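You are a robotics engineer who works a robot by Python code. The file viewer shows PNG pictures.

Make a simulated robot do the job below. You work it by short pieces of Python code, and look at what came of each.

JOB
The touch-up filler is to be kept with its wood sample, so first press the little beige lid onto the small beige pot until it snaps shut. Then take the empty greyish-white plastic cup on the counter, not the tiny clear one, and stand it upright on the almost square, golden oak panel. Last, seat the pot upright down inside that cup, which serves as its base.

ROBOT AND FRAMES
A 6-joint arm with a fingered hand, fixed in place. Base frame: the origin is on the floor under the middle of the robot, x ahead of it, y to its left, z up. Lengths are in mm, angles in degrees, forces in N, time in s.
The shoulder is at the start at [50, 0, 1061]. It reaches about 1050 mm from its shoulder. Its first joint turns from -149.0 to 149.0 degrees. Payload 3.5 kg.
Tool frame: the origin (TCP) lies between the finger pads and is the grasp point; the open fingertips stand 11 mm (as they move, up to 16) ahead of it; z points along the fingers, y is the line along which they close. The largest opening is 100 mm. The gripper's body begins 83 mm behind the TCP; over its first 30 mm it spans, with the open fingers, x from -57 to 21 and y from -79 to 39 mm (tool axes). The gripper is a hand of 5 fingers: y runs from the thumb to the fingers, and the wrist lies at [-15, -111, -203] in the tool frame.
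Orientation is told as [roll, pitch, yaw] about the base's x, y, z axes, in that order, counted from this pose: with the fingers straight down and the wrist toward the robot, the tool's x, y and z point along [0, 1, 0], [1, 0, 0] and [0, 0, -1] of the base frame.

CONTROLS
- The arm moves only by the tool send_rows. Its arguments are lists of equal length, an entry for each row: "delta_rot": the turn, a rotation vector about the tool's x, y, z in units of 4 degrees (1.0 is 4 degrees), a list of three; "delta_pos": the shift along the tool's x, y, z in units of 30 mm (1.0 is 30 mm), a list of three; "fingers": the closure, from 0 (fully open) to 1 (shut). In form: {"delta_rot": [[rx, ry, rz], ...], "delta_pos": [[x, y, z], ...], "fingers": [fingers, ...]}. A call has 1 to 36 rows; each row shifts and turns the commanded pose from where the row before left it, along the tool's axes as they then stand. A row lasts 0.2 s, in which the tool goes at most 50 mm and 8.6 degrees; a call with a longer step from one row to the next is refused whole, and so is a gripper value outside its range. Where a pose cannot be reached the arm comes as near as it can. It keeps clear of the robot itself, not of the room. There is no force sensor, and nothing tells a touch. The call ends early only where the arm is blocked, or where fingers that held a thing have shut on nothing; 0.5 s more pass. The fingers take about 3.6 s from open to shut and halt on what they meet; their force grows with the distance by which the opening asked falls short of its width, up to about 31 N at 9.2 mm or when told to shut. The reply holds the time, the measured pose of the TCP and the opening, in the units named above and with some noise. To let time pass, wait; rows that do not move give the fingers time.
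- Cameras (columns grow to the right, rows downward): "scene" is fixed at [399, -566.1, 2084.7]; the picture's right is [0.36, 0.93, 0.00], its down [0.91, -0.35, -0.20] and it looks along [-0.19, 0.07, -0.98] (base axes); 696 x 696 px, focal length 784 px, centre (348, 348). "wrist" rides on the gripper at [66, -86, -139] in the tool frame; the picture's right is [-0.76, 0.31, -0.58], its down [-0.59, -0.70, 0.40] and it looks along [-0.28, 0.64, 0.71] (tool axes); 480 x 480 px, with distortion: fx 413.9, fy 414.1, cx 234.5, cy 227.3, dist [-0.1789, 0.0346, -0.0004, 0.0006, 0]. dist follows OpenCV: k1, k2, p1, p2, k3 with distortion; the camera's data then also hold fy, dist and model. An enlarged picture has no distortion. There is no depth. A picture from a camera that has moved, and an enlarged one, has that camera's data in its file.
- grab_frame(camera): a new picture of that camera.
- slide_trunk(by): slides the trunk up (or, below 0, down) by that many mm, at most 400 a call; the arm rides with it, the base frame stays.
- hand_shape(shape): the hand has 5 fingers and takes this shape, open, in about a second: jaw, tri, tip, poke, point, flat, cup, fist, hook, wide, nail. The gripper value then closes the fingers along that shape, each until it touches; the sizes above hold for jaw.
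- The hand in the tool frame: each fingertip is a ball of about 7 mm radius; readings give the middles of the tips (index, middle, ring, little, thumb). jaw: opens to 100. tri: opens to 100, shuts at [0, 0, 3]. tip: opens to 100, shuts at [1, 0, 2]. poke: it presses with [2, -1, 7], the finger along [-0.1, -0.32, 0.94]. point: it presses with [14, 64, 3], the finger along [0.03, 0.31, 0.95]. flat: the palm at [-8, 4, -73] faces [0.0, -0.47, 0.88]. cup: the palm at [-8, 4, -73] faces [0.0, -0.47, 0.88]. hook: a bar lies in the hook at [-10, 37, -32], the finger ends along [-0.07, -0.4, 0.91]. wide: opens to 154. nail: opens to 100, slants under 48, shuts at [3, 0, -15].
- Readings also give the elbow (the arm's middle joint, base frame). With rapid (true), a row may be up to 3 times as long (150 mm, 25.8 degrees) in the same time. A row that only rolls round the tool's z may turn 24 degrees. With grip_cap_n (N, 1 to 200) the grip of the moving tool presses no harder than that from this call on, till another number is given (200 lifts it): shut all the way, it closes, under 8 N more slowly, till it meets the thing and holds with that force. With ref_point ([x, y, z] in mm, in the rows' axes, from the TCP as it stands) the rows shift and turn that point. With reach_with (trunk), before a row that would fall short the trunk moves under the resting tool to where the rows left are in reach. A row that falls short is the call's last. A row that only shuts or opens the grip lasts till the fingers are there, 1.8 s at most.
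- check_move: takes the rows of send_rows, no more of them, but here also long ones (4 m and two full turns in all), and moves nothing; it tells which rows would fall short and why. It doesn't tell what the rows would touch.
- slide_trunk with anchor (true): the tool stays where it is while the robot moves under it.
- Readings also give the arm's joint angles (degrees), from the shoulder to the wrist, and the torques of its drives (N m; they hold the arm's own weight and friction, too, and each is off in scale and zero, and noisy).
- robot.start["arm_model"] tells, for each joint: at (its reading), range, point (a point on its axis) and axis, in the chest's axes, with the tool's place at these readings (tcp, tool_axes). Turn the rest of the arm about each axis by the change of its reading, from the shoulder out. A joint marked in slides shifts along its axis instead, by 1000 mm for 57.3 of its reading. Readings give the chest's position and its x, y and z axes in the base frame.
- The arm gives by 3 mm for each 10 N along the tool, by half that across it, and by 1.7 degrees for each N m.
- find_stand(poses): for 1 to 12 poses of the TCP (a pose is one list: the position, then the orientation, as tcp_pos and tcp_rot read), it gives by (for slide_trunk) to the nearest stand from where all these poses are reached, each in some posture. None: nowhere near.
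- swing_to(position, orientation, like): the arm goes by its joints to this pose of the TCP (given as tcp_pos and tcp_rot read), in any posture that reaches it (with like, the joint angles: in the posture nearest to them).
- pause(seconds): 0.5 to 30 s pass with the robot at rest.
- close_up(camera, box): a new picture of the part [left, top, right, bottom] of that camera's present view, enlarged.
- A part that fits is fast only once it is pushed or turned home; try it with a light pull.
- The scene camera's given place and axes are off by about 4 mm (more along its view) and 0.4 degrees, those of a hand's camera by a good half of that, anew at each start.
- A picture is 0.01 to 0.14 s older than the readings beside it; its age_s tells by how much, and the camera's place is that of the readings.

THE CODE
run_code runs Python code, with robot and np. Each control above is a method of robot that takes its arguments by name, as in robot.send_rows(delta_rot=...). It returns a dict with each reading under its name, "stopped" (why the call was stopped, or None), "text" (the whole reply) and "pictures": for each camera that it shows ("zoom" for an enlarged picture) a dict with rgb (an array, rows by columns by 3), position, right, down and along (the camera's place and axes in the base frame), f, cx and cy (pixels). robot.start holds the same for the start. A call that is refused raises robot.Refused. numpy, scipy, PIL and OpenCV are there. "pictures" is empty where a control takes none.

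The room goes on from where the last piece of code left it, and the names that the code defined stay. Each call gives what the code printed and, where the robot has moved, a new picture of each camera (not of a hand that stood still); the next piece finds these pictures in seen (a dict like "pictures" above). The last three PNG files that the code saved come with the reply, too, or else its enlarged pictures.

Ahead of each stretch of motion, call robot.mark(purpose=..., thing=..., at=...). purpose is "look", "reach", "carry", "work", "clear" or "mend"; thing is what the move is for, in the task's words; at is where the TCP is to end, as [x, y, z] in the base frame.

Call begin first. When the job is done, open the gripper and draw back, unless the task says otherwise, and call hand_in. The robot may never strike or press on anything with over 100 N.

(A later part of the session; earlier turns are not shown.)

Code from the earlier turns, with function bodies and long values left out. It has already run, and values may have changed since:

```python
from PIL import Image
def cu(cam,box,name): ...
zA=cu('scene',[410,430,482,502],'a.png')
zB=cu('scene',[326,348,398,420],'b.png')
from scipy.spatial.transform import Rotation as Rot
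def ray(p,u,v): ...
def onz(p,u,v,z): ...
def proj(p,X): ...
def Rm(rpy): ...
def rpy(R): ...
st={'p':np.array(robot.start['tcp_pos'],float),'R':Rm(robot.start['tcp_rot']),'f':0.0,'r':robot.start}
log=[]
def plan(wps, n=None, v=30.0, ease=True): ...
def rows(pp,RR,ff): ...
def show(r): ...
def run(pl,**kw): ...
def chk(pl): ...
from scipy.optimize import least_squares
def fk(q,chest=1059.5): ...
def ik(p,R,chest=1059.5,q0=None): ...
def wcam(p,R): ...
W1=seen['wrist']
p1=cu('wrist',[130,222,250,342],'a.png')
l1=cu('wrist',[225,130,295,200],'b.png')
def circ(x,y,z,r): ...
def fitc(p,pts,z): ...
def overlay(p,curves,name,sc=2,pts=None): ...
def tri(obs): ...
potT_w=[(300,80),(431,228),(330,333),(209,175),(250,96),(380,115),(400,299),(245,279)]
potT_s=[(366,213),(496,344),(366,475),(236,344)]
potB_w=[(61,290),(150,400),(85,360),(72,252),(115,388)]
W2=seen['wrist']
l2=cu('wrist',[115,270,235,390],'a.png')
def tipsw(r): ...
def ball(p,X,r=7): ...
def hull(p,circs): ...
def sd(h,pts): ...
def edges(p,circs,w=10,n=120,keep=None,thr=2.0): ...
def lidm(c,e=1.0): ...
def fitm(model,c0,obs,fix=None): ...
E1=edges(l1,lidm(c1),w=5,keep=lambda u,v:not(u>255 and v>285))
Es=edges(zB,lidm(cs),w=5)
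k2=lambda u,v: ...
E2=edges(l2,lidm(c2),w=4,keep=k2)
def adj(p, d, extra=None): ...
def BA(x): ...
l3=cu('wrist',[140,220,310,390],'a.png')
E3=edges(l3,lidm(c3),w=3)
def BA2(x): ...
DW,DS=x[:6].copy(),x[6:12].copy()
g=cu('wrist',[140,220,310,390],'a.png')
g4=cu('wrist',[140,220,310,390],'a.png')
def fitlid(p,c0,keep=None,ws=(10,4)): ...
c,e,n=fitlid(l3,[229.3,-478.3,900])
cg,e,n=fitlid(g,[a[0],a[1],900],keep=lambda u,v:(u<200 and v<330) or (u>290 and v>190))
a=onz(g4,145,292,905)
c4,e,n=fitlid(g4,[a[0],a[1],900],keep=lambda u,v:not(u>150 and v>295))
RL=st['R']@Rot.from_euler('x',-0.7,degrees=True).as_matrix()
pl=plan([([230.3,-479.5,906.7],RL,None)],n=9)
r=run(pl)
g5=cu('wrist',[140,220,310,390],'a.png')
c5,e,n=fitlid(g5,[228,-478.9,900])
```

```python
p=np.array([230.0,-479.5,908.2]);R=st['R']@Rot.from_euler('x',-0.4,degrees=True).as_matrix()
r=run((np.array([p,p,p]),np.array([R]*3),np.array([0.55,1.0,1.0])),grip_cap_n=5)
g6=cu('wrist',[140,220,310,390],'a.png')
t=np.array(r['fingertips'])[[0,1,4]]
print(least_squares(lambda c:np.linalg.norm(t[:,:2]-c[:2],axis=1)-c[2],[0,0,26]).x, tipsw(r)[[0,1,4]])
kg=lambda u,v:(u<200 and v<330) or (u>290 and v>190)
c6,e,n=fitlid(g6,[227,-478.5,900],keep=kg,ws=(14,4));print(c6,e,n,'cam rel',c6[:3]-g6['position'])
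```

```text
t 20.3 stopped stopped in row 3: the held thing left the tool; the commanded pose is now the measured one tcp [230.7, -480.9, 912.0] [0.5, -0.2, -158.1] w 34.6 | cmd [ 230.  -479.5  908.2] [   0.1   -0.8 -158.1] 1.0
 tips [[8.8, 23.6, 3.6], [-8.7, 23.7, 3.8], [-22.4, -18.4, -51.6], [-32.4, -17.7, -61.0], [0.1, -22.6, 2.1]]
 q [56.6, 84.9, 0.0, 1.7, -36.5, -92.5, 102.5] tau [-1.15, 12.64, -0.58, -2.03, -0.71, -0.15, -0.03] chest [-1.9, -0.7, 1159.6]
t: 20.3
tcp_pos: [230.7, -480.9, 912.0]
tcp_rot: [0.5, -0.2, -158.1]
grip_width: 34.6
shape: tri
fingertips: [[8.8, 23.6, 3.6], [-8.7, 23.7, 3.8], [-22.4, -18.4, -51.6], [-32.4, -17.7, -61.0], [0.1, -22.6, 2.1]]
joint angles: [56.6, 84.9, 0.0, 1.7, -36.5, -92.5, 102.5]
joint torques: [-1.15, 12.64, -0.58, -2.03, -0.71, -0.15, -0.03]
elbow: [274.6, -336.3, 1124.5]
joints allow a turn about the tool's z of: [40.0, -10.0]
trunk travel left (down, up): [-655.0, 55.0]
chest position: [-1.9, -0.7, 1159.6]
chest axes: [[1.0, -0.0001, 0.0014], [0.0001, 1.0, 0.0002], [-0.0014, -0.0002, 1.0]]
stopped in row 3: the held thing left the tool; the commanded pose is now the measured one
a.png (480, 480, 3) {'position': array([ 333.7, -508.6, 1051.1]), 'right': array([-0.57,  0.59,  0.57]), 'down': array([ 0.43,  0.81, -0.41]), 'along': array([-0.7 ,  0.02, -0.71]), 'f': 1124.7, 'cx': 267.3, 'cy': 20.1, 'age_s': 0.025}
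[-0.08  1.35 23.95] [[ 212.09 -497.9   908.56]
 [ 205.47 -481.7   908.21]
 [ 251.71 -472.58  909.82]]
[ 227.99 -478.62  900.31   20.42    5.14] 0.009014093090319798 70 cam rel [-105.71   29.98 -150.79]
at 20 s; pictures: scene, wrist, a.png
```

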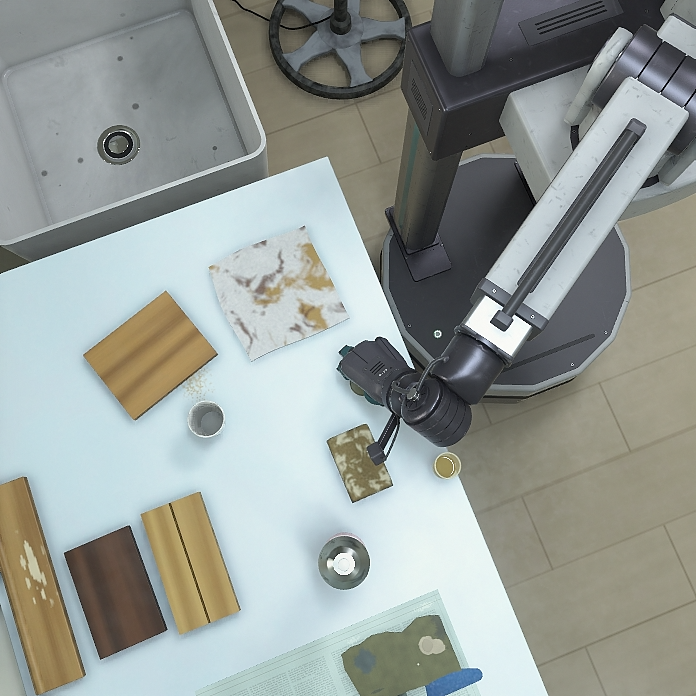

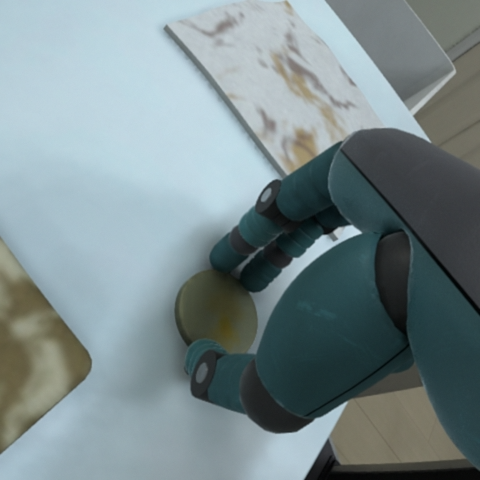

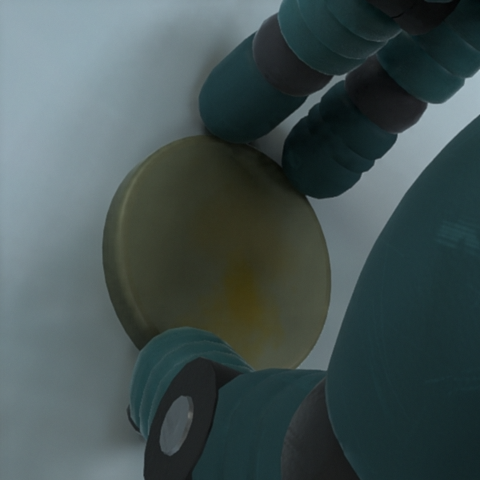

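```python
st['p']=np.array(r['tcp_pos'],float);st['R']=Rm(r['tcp_rot'])
robot.mark(purpose='mend',thing='little beige lid',at=[229,-479,908])
pl=plan([([229.5,-479,935],Rm([0,0,-158]),None)],n=4);pl[2][:]=0.4
r=run(pl)
r=robot.hand_shape(shape='nail');st['f']=0;show(r)
pl=plan([([229,-478.5,925],None,None)],n=9);pl[2][:]=0.52
r=run(pl,grip_cap_n=20)
g7=cu('wrist',[120,200,340,420],'a.png')
```

```text
t 21.6 stopped None tcp [229.8, -477.3, 934.0] [-0.2, -0.3, -158.1] w 60.0 | cmd [ 229.5 -479.   935. ] [   0.    0. -158.] 0.4
 tips [[9.6, 37.4, 4.3], [-8.7, 36.7, 2.8], [-22.6, -18.3, -44.4], [-33.1, -15.9, -52.0], [-0.6, -36.3, 1.7]]
 q [56.5, 87.5, 0.0, 1.5, -36.5, -95.1, 100.6] tau [-0.85, 14.01, -0.49, -1.18, -0.95, -0.12, -0.03] chest [-1.8, -0.8, 1159.6]
t 22.5 stopped None tcp [229.8, -477.4, 933.9] [-0.2, -0.3, -158.1] w 99.1 | cmd [ 229.5 -479.   935. ] [   0.    0. -158.] 0
 tips [[3.5, 55.7, -0.6], [-9.3, -10.2, -28.6], [-23.7, -16.9, -41.1], [-32.6, -16.2, -48.9], [0.2, -58.0, 2.6]]
 q [56.5, 87.4, 0.0, 1.6, -36.5, -95.1, 100.6] tau [-0.87, 14.7, -0.46, -1.53, -0.89, -0.1, -0.04] chest [-1.8, -0.9, 1159.6]
t 25.8 stopped None tcp [229.1, -477.4, 922.7] [-0.3, -0.3, -158.1] w 48.0 | cmd [ 229.  -478.5  925. ] [   0.    0. -158.] 0.52
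 tips [[0.6, 30.4, -13.9], [-8.2, -12.4, -33.7], [-23.7, -16.9, -41.1], [-32.7, -15.0, -49.2], [0.4, -31.0, -11.5]]
 q [56.5, 86.2, 0.0, 1.6, -36.5, -94.1, 101.3] tau [-1.19, 14.46, -0.46, -1.37, -0.9, -0.12, 0.01] chest [-1.8, -0.9, 1159.6]
a.png (480, 480, 3) {'position': array([ 334.1, -506.9, 1062.3]), 'right': array([-0.56,  0.59,  0.58]), 'down': array([ 0.43,  0.81, -0.4 ]), 'along': array([-0.7 ,  0.03, -0.71]), 'f': 854.1, 'cx': 250.3, 'cy': 57.9, 'age_s': 0.021}
at 26 s; pictures: scene, wrist, a.png
```

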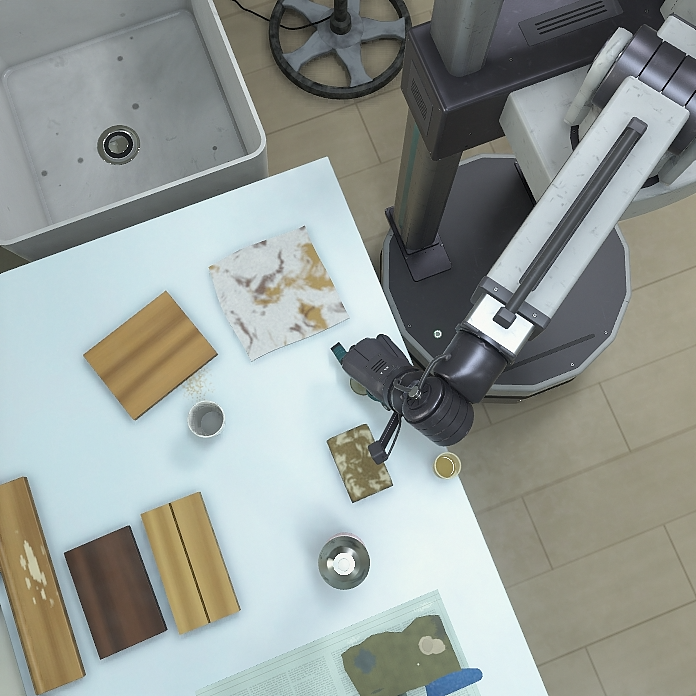

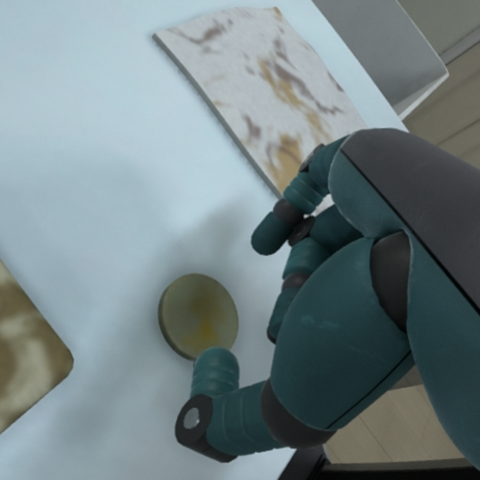

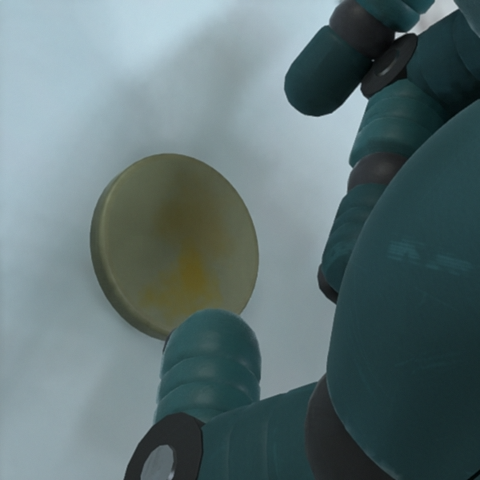

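```python
pairs=[(robot.start,robot.start['pictures']['wrist']),(log[0],W1),(log[1],W2),(log[2],l3),(log[3],g),(log[4],g4),(log[5],g5),(log[6],g6),(log[8],g7)]
cp=[];cR=[]
for rr,p in pairs:
    R=Rm(rr['tcp_rot']);cp.append(R.T@(p['position']-rr['tcp_pos']));cR.append(R.T@np.array([p['right'],p['down'],p['along']]).T)
CP=np.mean(cp,0);CR=Rot.from_matrix(np.array(cR)).mean().as_matrix();print(CP,np.std(cp,0));print(CR.T)
def toolpose(p):
    R=np.array([p['right'],p['down'],p['along']]).T@CR.T;R=Rot.from_matrix(R).as_matrix();return p['position']-R@CP,R
def intool(p,X):
    o,R=toolpose(p);return R.T@(np.array(X[:3])-o)
for nm,p,c,k in(('g',g,cg,kg),('g6',g6,c6,kg),('g7',g7,c6,lambda u,v:not(u>155 and v>305))):
    cu_,e,n=fitlid(p,c,keep=k);ca,e,n=fitlid(adj(p,DW),cu_[:3]+[1,-1.3,0],keep=k)
    print(nm,'raw',cu_[:3],intool(p,cu_),'adj',ca[:3],intool(p,ca),e,'pose',toolpose(p)[0],rpy(toolpose(p)[1]))
T=tipsw(st['r'])
overlay(adj(g7,DW),[ball(g7,t) for t in T[[0,1,4]]],'a.png')
```

```text
[  65.62  -85.75 -138.46] [0.34 0.86 1.04]
[[-0.76  0.31 -0.58]
 [-0.59 -0.7   0.4 ]
 [-0.28  0.64  0.71]]
g raw [ 225.67 -480.23  900.23] [-1.57  2.82 11.2 ] adj [ 225.5  -481.09  899.84] [-0.83  3.3  11.59] 0.0025197256046207307 pose [ 228.87 -480.62  911.44] [   0.07    0.01 -158.12]
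g6 raw [ 227.98 -478.62  900.3 ] [-2.77  0.75 12.06] adj [ 227.82 -479.49  899.93] [-2.03  1.22 12.44] 0.013700659437897778 pose [ 229.7  -480.81  912.38] [   0.44   -0.16 -158.12]
g7 raw [ 228.08 -477.96  900.43] [-0.12  1.39 23.92] adj [ 227.88 -478.82  900.09] [ 0.61  1.89 24.26] 0.0007961240306959837 pose [ 229.51 -477.62  924.34] [  -0.22   -0.16 -158.12]
at 26 s; pictures: a.png
```

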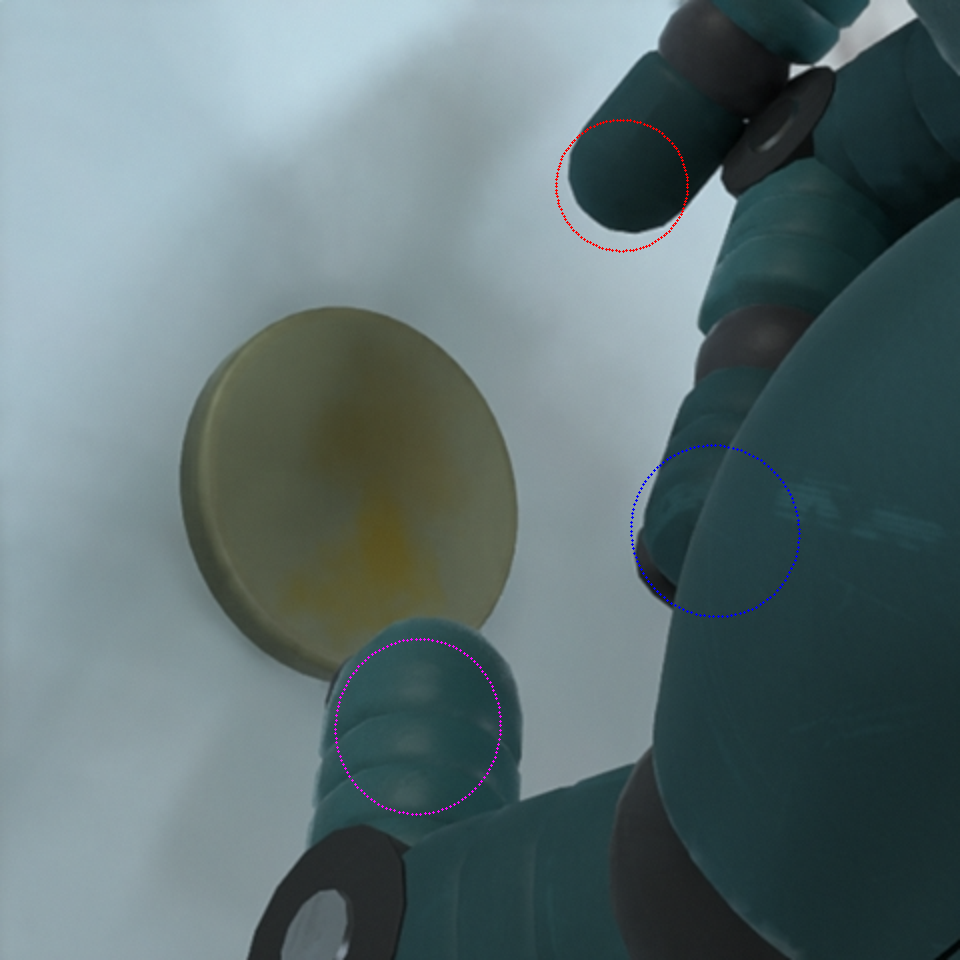

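```python
o,Rme=toolpose(g7)
st['p']=(o+np.array(st['r']['tcp_pos']))/2;st['R']=Rm([-0.25,-0.23,-158.1])
lidw=o+Rme@[1.0,1.75,24.3]
RN=Rm([0,0,-158.1])@Rot.from_euler('x',2.5,degrees=True).as_matrix()
tgt=lidw+[0,0,5.8]-RN@[0.8,-0.3,-12.7]+(st['p']-o);print(lidw,tgt,rpy(RN))
r=run(plan([(tgt+[0,0,12],RN,None),(tgt,RN,None)],n=7))
g8=cu('wrist',[160,190,360,390],'a.png')
k8=lambda u,v:(u<170 and v<300)or(v<200 and u<220)
print(toolpose(g8)[0],rpy(toolpose(g8)[1]))
```

```text
[ 228.16 -479.14  900.04] [ 227.89 -478.19  892.32] [  -0.     2.5 -158.1]
t 27.6 stopped None tcp [227.6, -479.1, 895.8] [0.3, 2.3, -158.1] w 48.1 | cmd [ 227.89 -478.19  892.32] [   0.     2.5 -158.1] 0.52
 tips [[1.5, 30.7, -15.4], [-8.2, -12.4, -33.7], [-23.7, -16.9, -41.1], [-32.7, -15.0, -49.2], [0.4, -31.0, -11.5]]
 q [57.7, 83.5, 0.0, 1.5, -34.2, -90.2, 102.4] tau [-1.68, 10.49, -0.5, -3.67, 0.05, -0.12, -0.1] chest [-2.0, -0.7, 1159.8]
a.png (480, 480, 3) {'position': array([ 325.4, -508.7, 1037.5]), 'right': array([-0.59,  0.58,  0.56]), 'down': array([ 0.45,  0.81, -0.37]), 'along': array([-0.67,  0.03, -0.74]), 'f': 952.2, 'cx': 177.6, 'cy': 87.3, 'age_s': 0.025}
[ 226.96 -478.5   895.28] [   0.35    2.33 -158.07]
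at 28 s; pictures: scene, wrist, a.png
```

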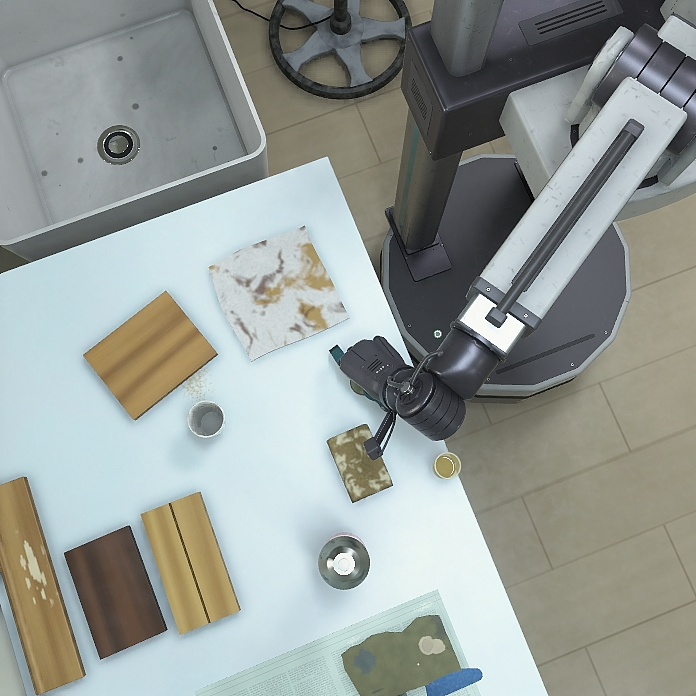

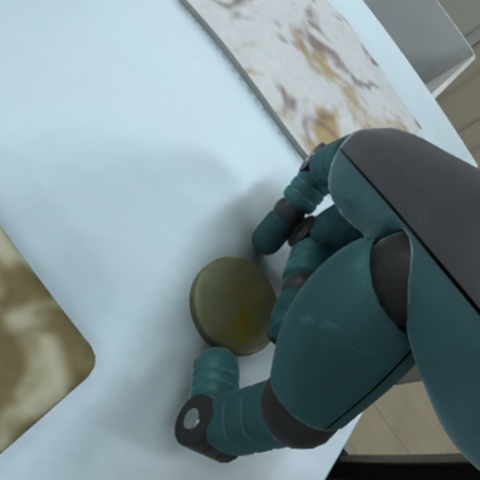

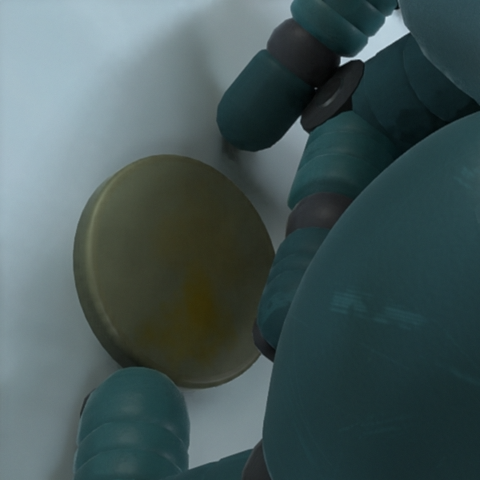

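```python
def bright(p,name,gam=0.55,sc=1):
    im=Image.fromarray((255*(p['rgb']/255.)**gam).astype(np.uint8));im.resize((im.width*sc,im.height*sc),Image.BICUBIC).save(name)
a=cu('wrist',[225,205,305,285],'a.png');bright(a,'a.png')
b=cu('wrist',[170,320,250,400],'b.png');bright(b,'b.png')
T=tipsw(st['r']);print(T)
print(proj(adj(a,DW),[T[0],[*T[0][:2],900]]),proj(adj(b,DW),[T[4],[*T[4][:2],900]]))
c8,e,n=fitlid(adj(g8,DW),lidw,keep=lambda u,v:(u<110 and v<350)or(v<230));print(c8,intool(g8,c8))
```

```text
a.png (480, 480, 3) {'position': array([ 325.4, -508.7, 1037.5]), 'right': array([-0.59,  0.58,  0.56]), 'down': array([ 0.45,  0.81, -0.37]), 'along': array([-0.67,  0.03, -0.74]), 'f': 2462.8, 'cx': 56.9, 'cy': 133.6, 'age_s': 0.025}
b.png (480, 480, 3) {'position': array([ 325.4, -508.7, 1037.5]), 'right': array([-0.59,  0.58,  0.56]), 'down': array([ 0.45,  0.81, -0.37]), 'along': array([-0.67,  0.03, -0.74]), 'f': 2315.4, 'cx': 382.7, 'cy': -523.2, 'age_s': 0.025}
[[ 199.09 -492.09  909.96]
 [ 234.72 -467.21  929.93]
 [ 232.82 -451.23  937.42]
 [ 227.39 -443.66  945.39]
 [ 256.04 -468.03  908.54]]
[[241.03 203.36]
 [159.98 249.88]] [[272.62 298.44]
 [202.81 313.43]]
[ 227.04 -478.22  899.82   20.42    5.14] [-0.21 -0.36 -4.53]
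at 28 s; pictures: a.png, b.png
```

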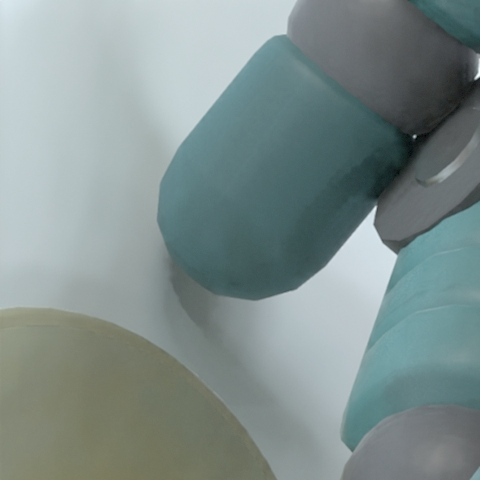

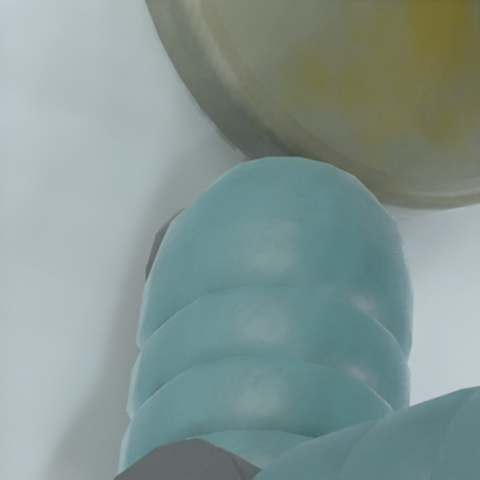

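```python
p=st['p']+[0,0,0.7];R=st['R']
r=run((np.array([p,p]),np.array([R]*2),np.array([1.0,1.0])),grip_cap_n=5)
g9=cu('wrist',[160,190,360,390],'a.png');bright(g9,'a.png',sc=2)
```

```text
t 29.1 stopped None tcp [228.0, -479.1, 895.8] [0.3, 2.5, -158.1] w 36.3 | cmd [ 227.89 -478.19  893.02] [   0.     2.5 -158.1] 1.0
 tips [[1.8, 25.2, -14.4], [-8.3, -14.7, -39.4], [-23.5, -18.5, -47.3], [-32.3, -16.7, -56.4], [2.1, -25.4, -15.8]]
 q [57.7, 83.5, 0.0, 1.5, -34.1, -90.3, 102.4] tau [-1.1, 12.92, -0.62, -3.18, -0.24, -0.18, -0.14] chest [-2.0, -0.7, 1159.7]
a.png (480, 480, 3) {'position': array([ 325.4, -508.3, 1037.5]), 'right': array([-0.59,  0.58,  0.56]), 'down': array([ 0.45,  0.81, -0.37]), 'along': array([-0.67,  0.03, -0.74]), 'f': 952.2, 'cx': 177.6, 'cy': 87.3, 'age_s': 0.028}
at 29 s; pictures: scene, wrist, a.png
```

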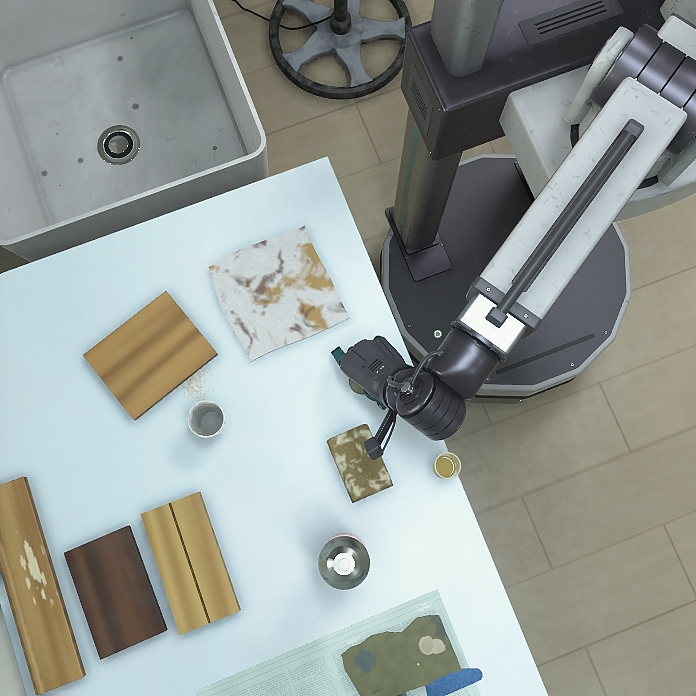

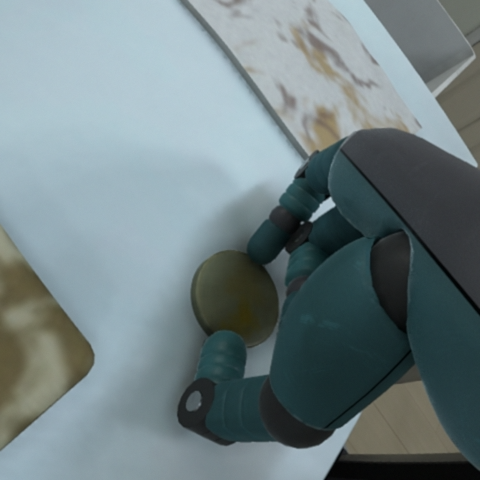

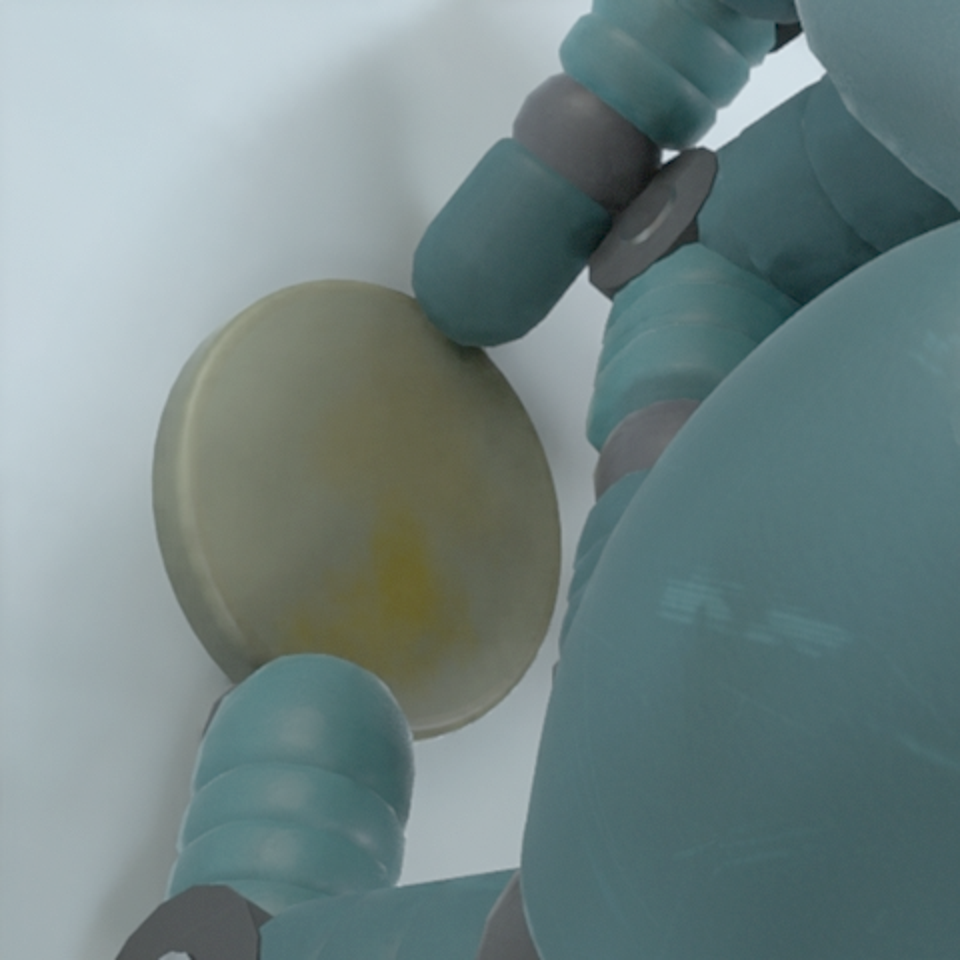

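```python
def lidt(c):
    M=Rot.from_rotvec(np.radians([c[3],c[4],0])).as_matrix()
    return [np.array(c[:3])+k@M.T for k in lidm([0,0,0,20.42,5.14])]
def fitlidt(p,c0,keep=None,ws=(12,4)):
    c=np.array([*c0[:3],0,0.]) if len(c0)==3 else np.array(c0,float)
    for w in ws:
        E=edges(p,lidt(c),w=w,keep=keep,n=160);c,e=fitm(lidt,c,[(p,E)])
    return c,e,len(E)
k9=lambda u,v:not(195<u<255 and v<190) and not(105<u<215 and v>315) and not(u>265)
c9,e,n=fitlidt(adj(g9,DW),[225,-479.5,900],keep=k9);print(c9,e,n,intool(g9,c9))
print(fitlidt(adj(g8,DW),c8[:3],keep=lambda u,v:(u<110 and v<350)or(v<230)or(185<u<245)))
overlay(adj(g9,DW),lidt(c9)[::2]+[ball(g9,t) for t in tipsw(st['r'])[[0,4]]],'a.png')
```

```text
[ 224.93 -479.51  899.87   -0.01    0.06] 0.004148510187527267 83 [ 0.66  2.46 -4.8 ]
(array([ 226.92, -478.2 ,  899.67,   -0.02,    0.08]), 0.0019905647739860382, 102)
at 29 s; pictures: a.png
```

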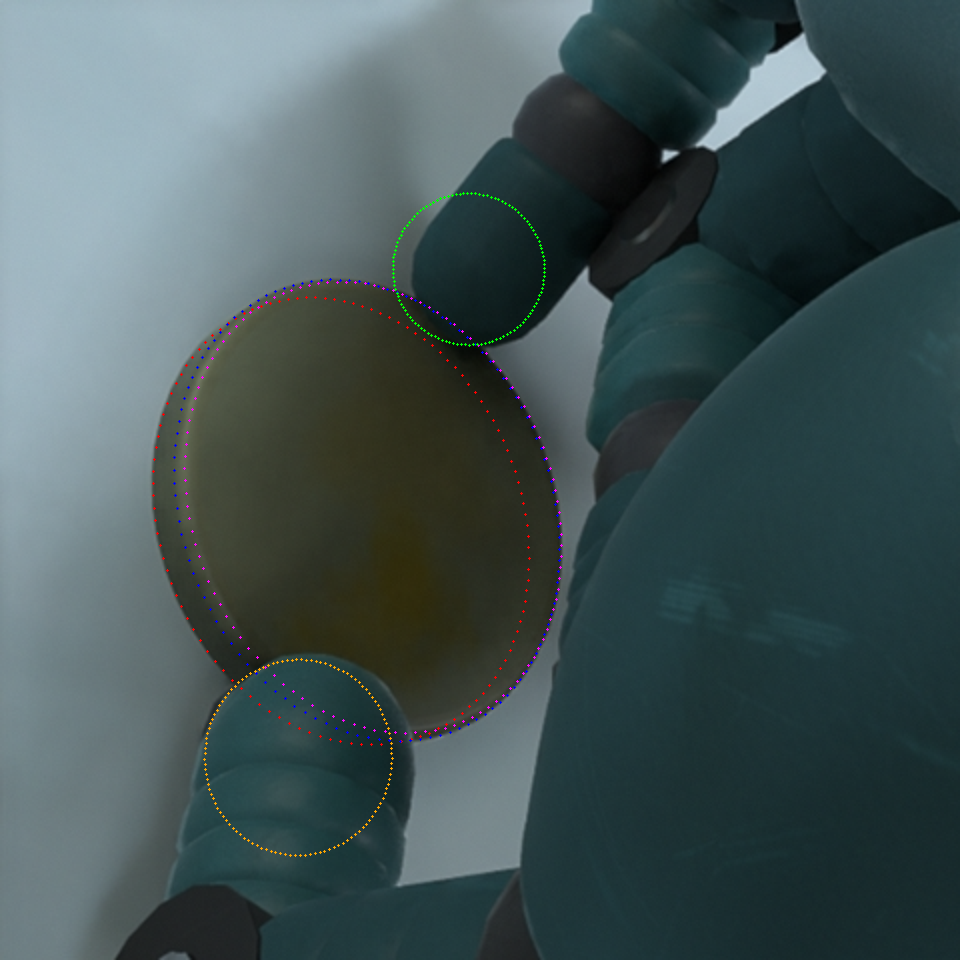

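```python
robot.mark(purpose='carry',thing='little beige lid',at=[392,-412,955])
p=st['p'];R=st['R']
r=run((np.array([p+[0,0,z] for z in (5,12,20)]),np.array([R]*3),np.ones(3)))
g10=cu('wrist',[160,190,360,390],'a.png');bright(g10,'a.png',sc=2)
```

```text
t 30.2 stopped None tcp [227.1, -478.3, 913.3] [0.1, 2.6, -158.2] w 32.2 | cmd [ 227.89 -478.19  913.02] [   0.     2.5 -158.1] 1.0
 tips [[2.5, 23.8, -14.4], [-8.7, -14.2, -43.5], [-22.6, -17.1, -50.1], [-31.6, -16.4, -57.5], [1.3, -23.0, -14.4]]
 q [57.9, 85.6, 0.0, 1.4, -33.9, -91.9, 101.1] tau [-0.84, 14.32, -0.66, -2.05, -0.9, 0.02, -0.01] chest [-1.9, -0.9, 1159.6]
a.png (480, 480, 3) {'position': array([ 325.3, -508.7, 1056.2]), 'right': array([-0.59,  0.58,  0.56]), 'down': array([ 0.45,  0.81, -0.37]), 'along': array([-0.67,  0.03, -0.74]), 'f': 952.2, 'cx': 177.6, 'cy': 87.3, 'age_s': 0.03}
at 30 s; pictures: scene, wrist, a.png
```

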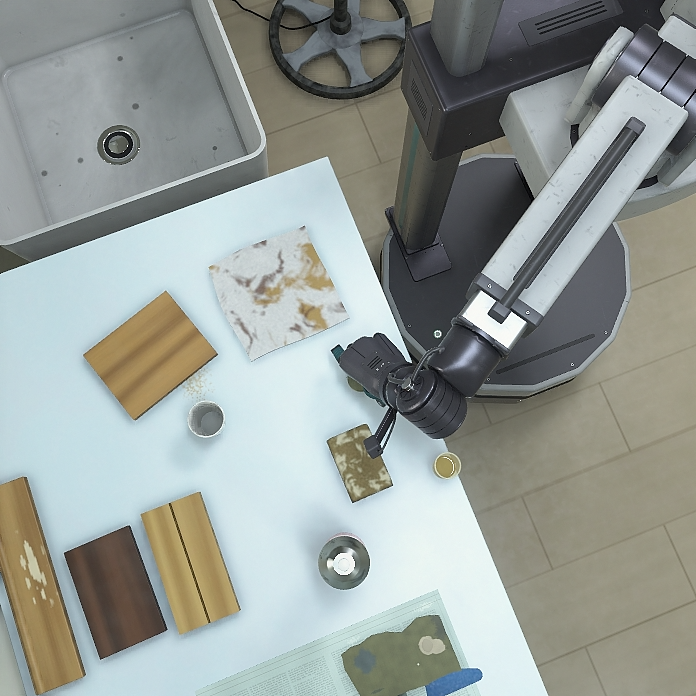

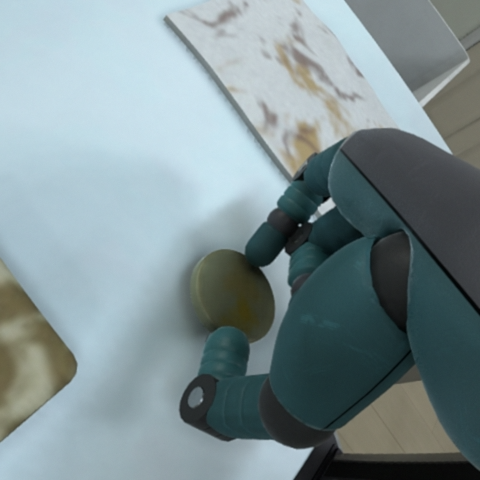

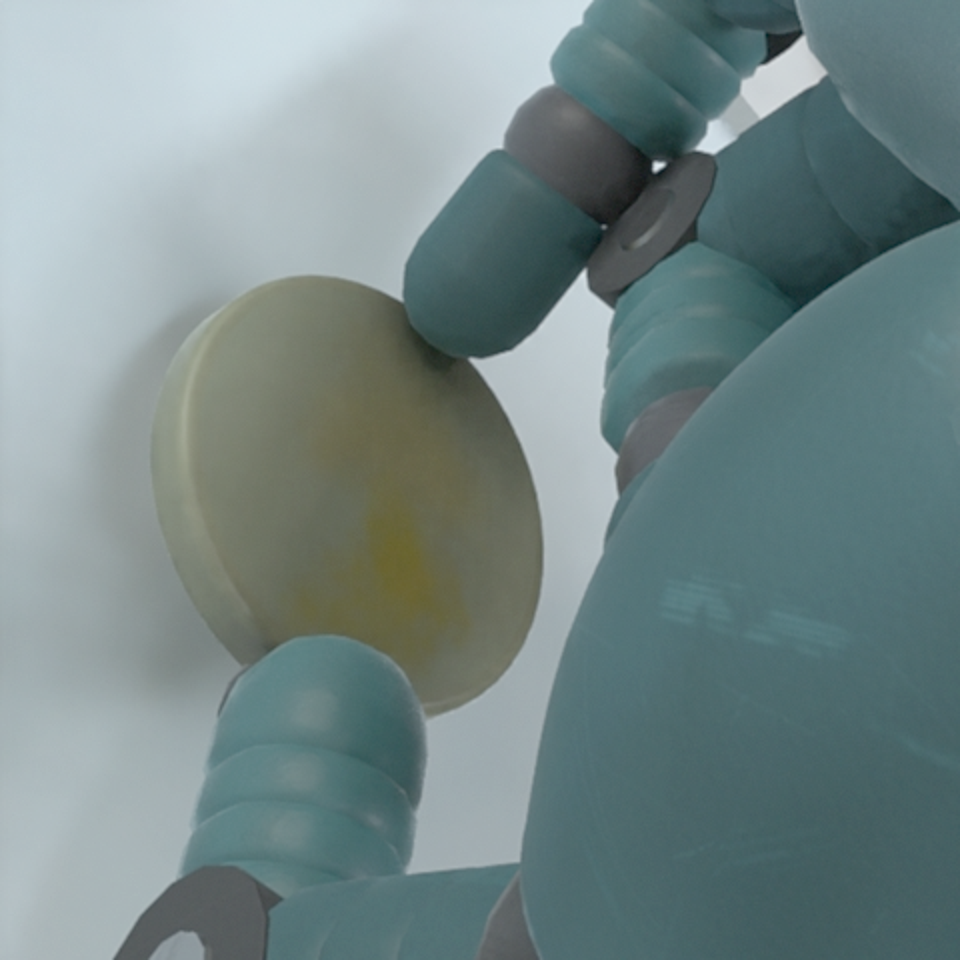

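```python
k10=lambda u,v:not(190<u<255 and v<195) and not(110<u<222 and v>310)
c10,e,n=fitlidt(adj(g10,DW),[223,-480,916.5,-5,-3],keep=k10,ws=(12,6,3));print(c10,e,n,intool(g10,c10))
overlay(adj(g10,DW),lidt(c10)[::2],'a.png',sc=1)
def potm(c):
    x,y,z,h,rt,rb=c[:6]
    return [circ(x,y,z,rb-.8),circ(x,y,z+.8,rb)]+[circ(x,y,z+h-.8+.8*np.sin(a),rt-.8+.8*np.cos(a)) for a in np.radians([-45,0,45,90])]
P1=adj(p1,DW);ZA=adj(zA,DS)
print(fitc(P1,potB_w,900),fitc(P1,potT_w,955),fitc(ZA,potT_s,955))
cp0=np.array([391.5,-413.7,900,56,19.5,17.3])
for w in (7,3):
    EP=edges(P1,potm(cp0),w=w,n=200,keep=lambda u,v:(u>250 and v<325 and not(u>420 and 215<v<250))or(u<130 and v>240));cp0,e=fitm(potm,cp0,[(P1,EP)],fix=[2])
print(cp0,e)
overlay(P1,potm(cp0)[1::2],'b.png')
cs=np.array([228,-478,900,20.42,5.14]);print('scene lid',fitm(lidm,cs,[(adj(zB,DS),Es)],fix=[2,4]),'wrist lid',fitm(lidm,cs,[(adj(l3,DW),E3)],fix=[2,4]),fitm(lidm,cs,[(adj(l2,DW),E2)],fix=[2,4]),fitm(lidm,cs,[(adj(l1,DW),E1)],fix=[2,4]))
```

```text
[ 224.02 -480.59  916.41    1.75   -6.67] 0.010116507263138255 112 [ 1.11  3.93 -2.87]
[ 391.62 -413.72   17.14    0.16] [ 391.18 -413.59   19.7     0.86] [ 392.33 -412.91   19.23    0.01]
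[ 392.81 -413.63  900.     58.22   19.35   15.91] 0.03870308424192733
scene lid (array([ 230.19, -479.56,  900.  ,   20.18,    5.14]), 0.020401998869592437) wrist lid (array([ 229.39, -479.24,  900.  ,   20.36,    5.14]), 0.01682645764350864) (array([ 229.04, -479.36,  900.  ,   20.41,    5.14]), 0.009330605530355062) (array([ 229.84, -480.13,  900.  ,   20.26,    5.14]), 0.026122519281540295)
at 30 s; pictures: a.png, b.png
```

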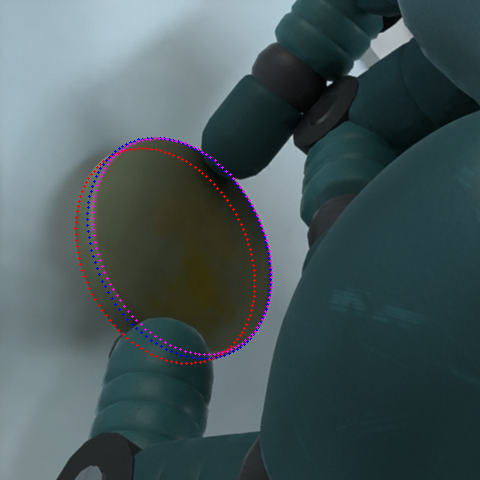

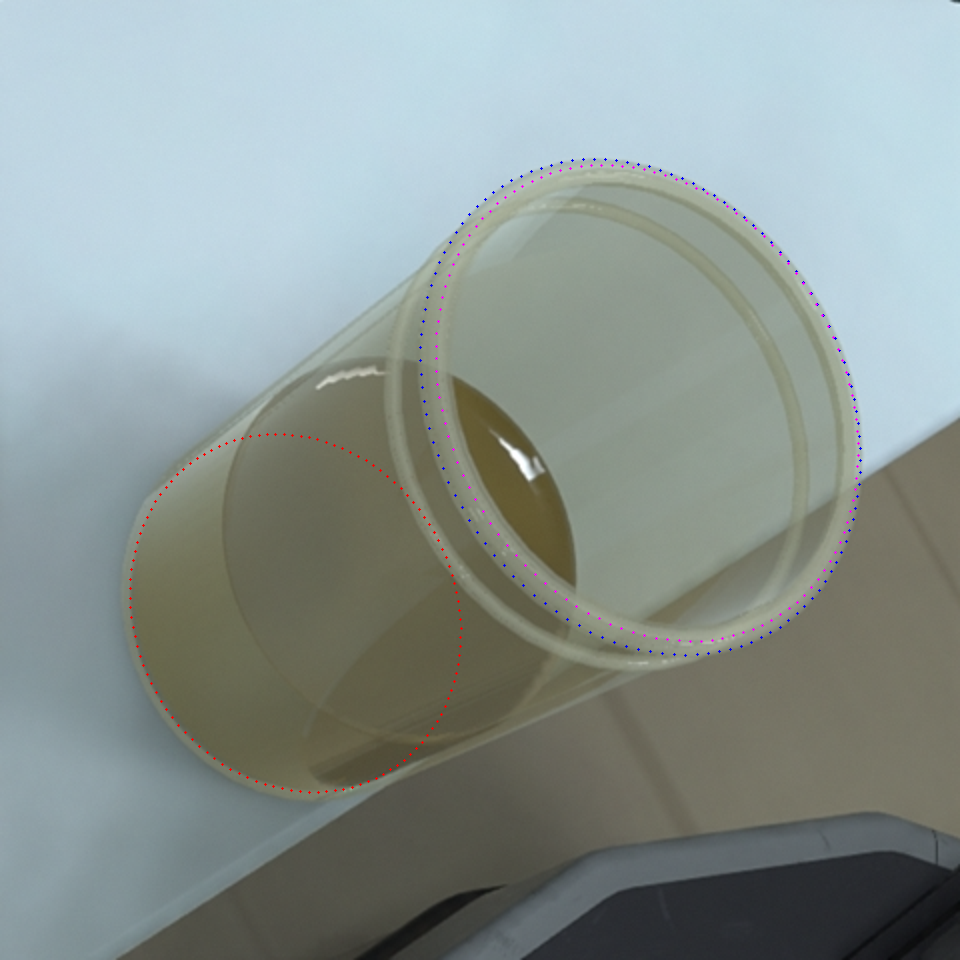

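```python
g11=cu('wrist',[160,190,360,390],'a.png')
c11,e,n=fitlidt(adj(g11,DW),c10,keep=k10,ws=(6,3));print(c11,e,intool(g11,c11))
POT=np.array([392.0,-413.5,957.3])
Lt=intool(g11,c11)
R1=Rot.from_rotvec(-np.radians([c11[3],c11[4],0])).as_matrix()@st['R'];print(rpy(R1))
tgt=POT+[0,0,11]-R1@Lt
pl=plan([([252,-468,942],None,None),([330,-436,972],R1,None),(tgt,R1,None)],n=13)
print(pl[0])
c=robot.check_move(**rows(*pl));print(c['text'])
if 'fall short:' not in c['text'] and np.abs(c11-c10).max()<1:
    r=run(pl)
    g12=cu('wrist',[130,190,340,400],'a.png');bright(g12,'a.png',sc=2,gam=.7)
```

```text
a.png (480, 480, 3) {'position': array([ 325.3, -508.7, 1056.2]), 'right': array([-0.59,  0.58,  0.56]), 'down': array([ 0.45,  0.81, -0.37]), 'along': array([-0.67,  0.03, -0.74]), 'f': 952.2, 'cx': 177.6, 'cy': 87.3, 'age_s': 0.03}
[ 224.04 -480.59  916.43    1.74   -6.66] 0.008333372902976699 [ 1.12  3.92 -2.89]
[  -0.87   -4.33 -158.09]
[[ 232.05 -476.41  919.5 ]
 [ 238.75 -473.57  928.89]
 [ 248.14 -469.62  939.  ]
 [ 260.51 -464.44  947.58]
 [ 275.99 -458.    956.4 ]
 [ 293.71 -450.68  964.39]
 [ 312.4  -443.06  970.02]
 [ 330.59 -435.76  972.  ]
 [ 347.68 -429.05  971.83]
 [ 363.42 -422.98  970.97]
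 [ 377.06 -417.78  969.28]
 [ 387.83 -413.72  967.09]
 [ 394.99 -411.04  965.14]]
every row is in reach
fingertips at the last pose, as now bent (base frame): [[374.0, -421.0, 982.0], [408.0, -396.0, 1008.0], [406.0, -382.0, 1015.0], [402.0, -374.0, 1023.0], [417.0, -404.0, 979.0]]
t 33.2 stopped None tcp [394.8, -411.4, 965.3] [-0.6, -4.2, -158.1] w 32.2 | cmd [ 394.99 -411.04  965.14] [  -0.87   -4.33 -158.09] 1.0
 tips [[2.8, 23.8, -14.5], [-9.5, -13.7, -42.1], [-22.6, -17.1, -50.1], [-32.9, -16.5, -57.0], [2.0, -23.9, -15.2]]
 q [37.6, 90.1, 0.0, 5.6, -37.0, -110.1, 113.5] tau [-0.19, 16.46, -0.4, -0.13, -0.77, -0.23, -0.09] chest [-0.2, -0.8, 1158.8]
a.png (480, 480, 3) {'position': array([ 508.4, -437.4, 1097.3]), 'right': array([-0.52,  0.6 ,  0.61]), 'down': array([ 0.4 ,  0.8 , -0.44]), 'along': array([-0.75,  0.01, -0.66]), 'f': 903.5, 'cx': 238.9, 'cy': 83.8, 'age_s': 0.037}
at 33 s; pictures: scene, wrist, a.png
```

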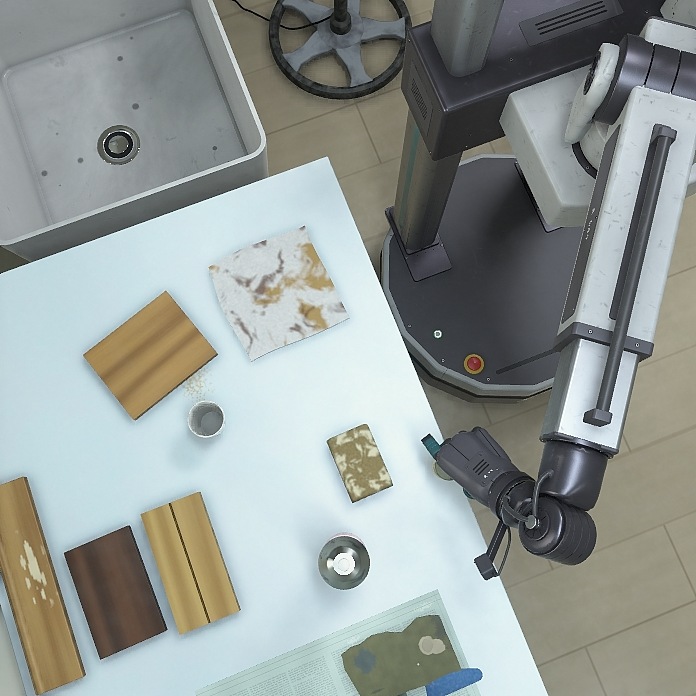

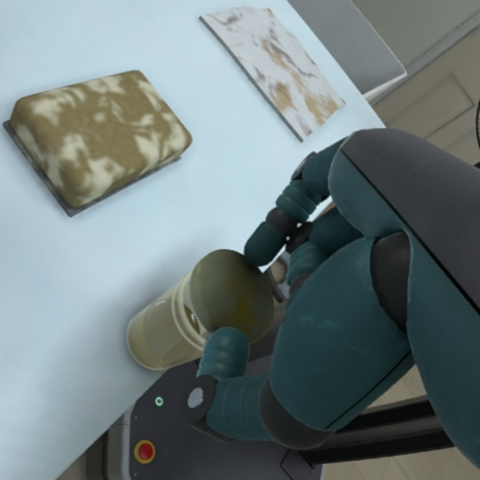

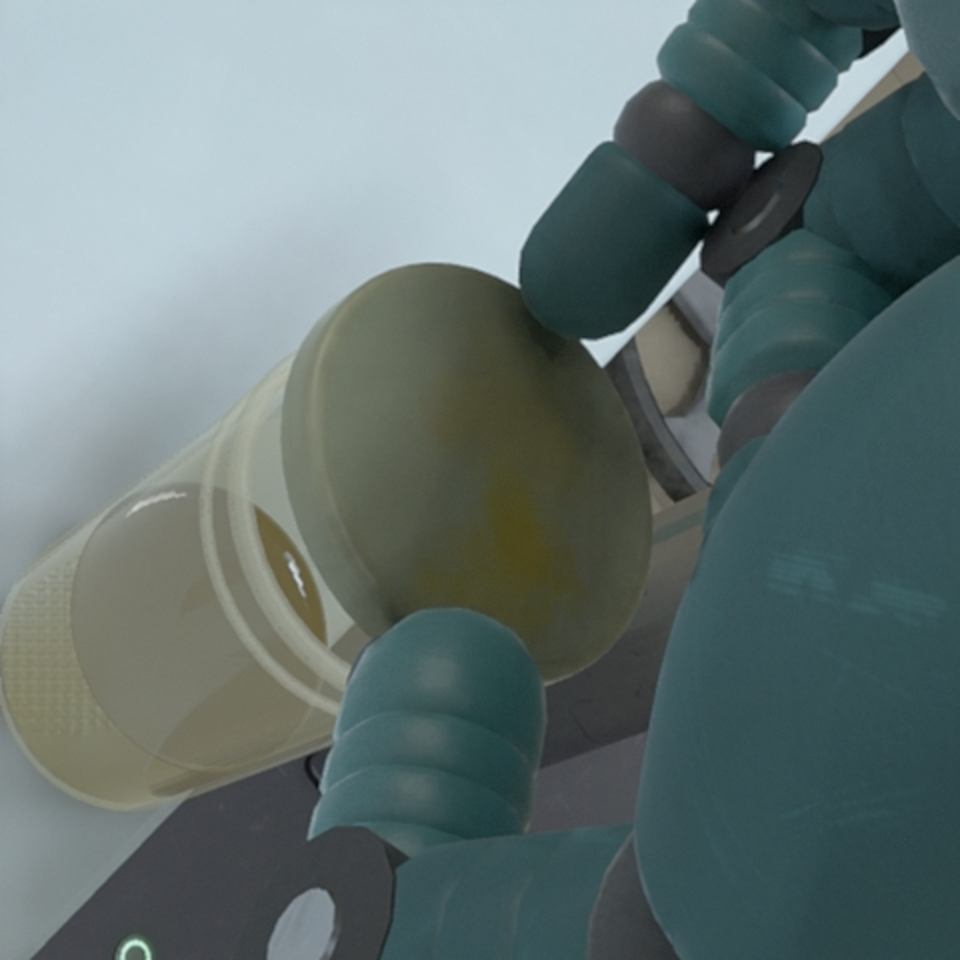

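```python
h1=cu('wrist',[115,240,255,380],'a.png');H1=adj(h1,DW)
h2=cu('wrist',[160,190,360,390],'b.png');H2=adj(h2,DW)
h3=cu('scene',[410,430,482,502],'c.png');H3=adj(h3,DS)
o,Rt=toolpose(h2);L0=o+Rt@Lt
k12=lambda u,v:k10(u,v) and u<190
c12,e,n=fitlidt(H2,L0,keep=k10,ws=(3,2));print('lid',c12,e,n,intool(h2,c12),Lt)
# pot, refit in first view with the outer bottom edge
cp0=np.array([391.6,-413.7,900,56.8,19.5,17.2])
kp=lambda u,v:(u>250 and v<325 and not(u>420 and 215<v<250))or(u<130 and v>250)
for w in (2.5,2):
    EP=edges(P1,potm(cp0),w=w,n=200,keep=kp,thr=1);cp0,e=fitm(potm,cp0,[(P1,EP)],fix=[2])
print('pot view1',cp0,e,len(EP))
beadp=[(193,200),(200,158),(204,249),(232,291),(270,322),(315,335)]
for z in (950,951,952,953): print(z,fitc(P1,beadp,z))
overlay(H1,potm(cp0)[1::2]+[circ(cp0[0],cp0[1],951.3,19.5)]+lidt(c12)[:1],'a.png')
overlay(H3,potm(cp0)[3:4]+lidt(c12)[2:3],'c.png',sc=1)
overlay(P1,potm(cp0)[1::2]+[circ(cp0[0],cp0[1],951.3,19.5)],'b.png')
```

```text
a.png (480, 480, 3) {'position': array([ 508.4, -437.4, 1097.3]), 'right': array([-0.52,  0.6 ,  0.61]), 'down': array([ 0.4 ,  0.8 , -0.44]), 'along': array([-0.75,  0.01, -0.66]), 'f': 1355.9, 'cx': 409.7, 'cy': -41.9, 'age_s': 0.037}
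b.png (480, 480, 3) {'position': array([ 508.4, -437.4, 1097.3]), 'right': array([-0.52,  0.6 ,  0.61]), 'down': array([ 0.4 ,  0.8 , -0.44]), 'along': array([-0.75,  0.01, -0.66]), 'f': 952.2, 'cx': 177.6, 'cy': 87.3, 'age_s': 0.037}
c.png (696, 696, 3) {'position': array([ 399. , -566.1, 2084.7]), 'right': array([0.36, 0.93, 0.  ]), 'down': array([ 0.91, -0.35, -0.2 ]), 'along': array([-0.19,  0.07, -0.98]), 'f': 7578.5, 'cx': -599.3, 'cy': -792.7, 'age_s': 0.025}
lid [ 392.39 -413.88  969.77   -0.75   -0.18] 0.04298840650666814 111 [ 1.64  3.32 -3.37] [ 1.12  3.92 -2.89]
pot view1 [ 392.64 -413.64  900.     57.99   19.38   16.09] 0.019957892286254088 101
950 [ 392.06 -413.58   18.71    0.15]
951 [ 392.83 -413.57   18.62    0.15]
952 [ 393.6  -413.55   18.52    0.15]
953 [ 394.37 -413.54   18.43    0.15]
at 33 s; pictures: a.png, c.png, b.png
```

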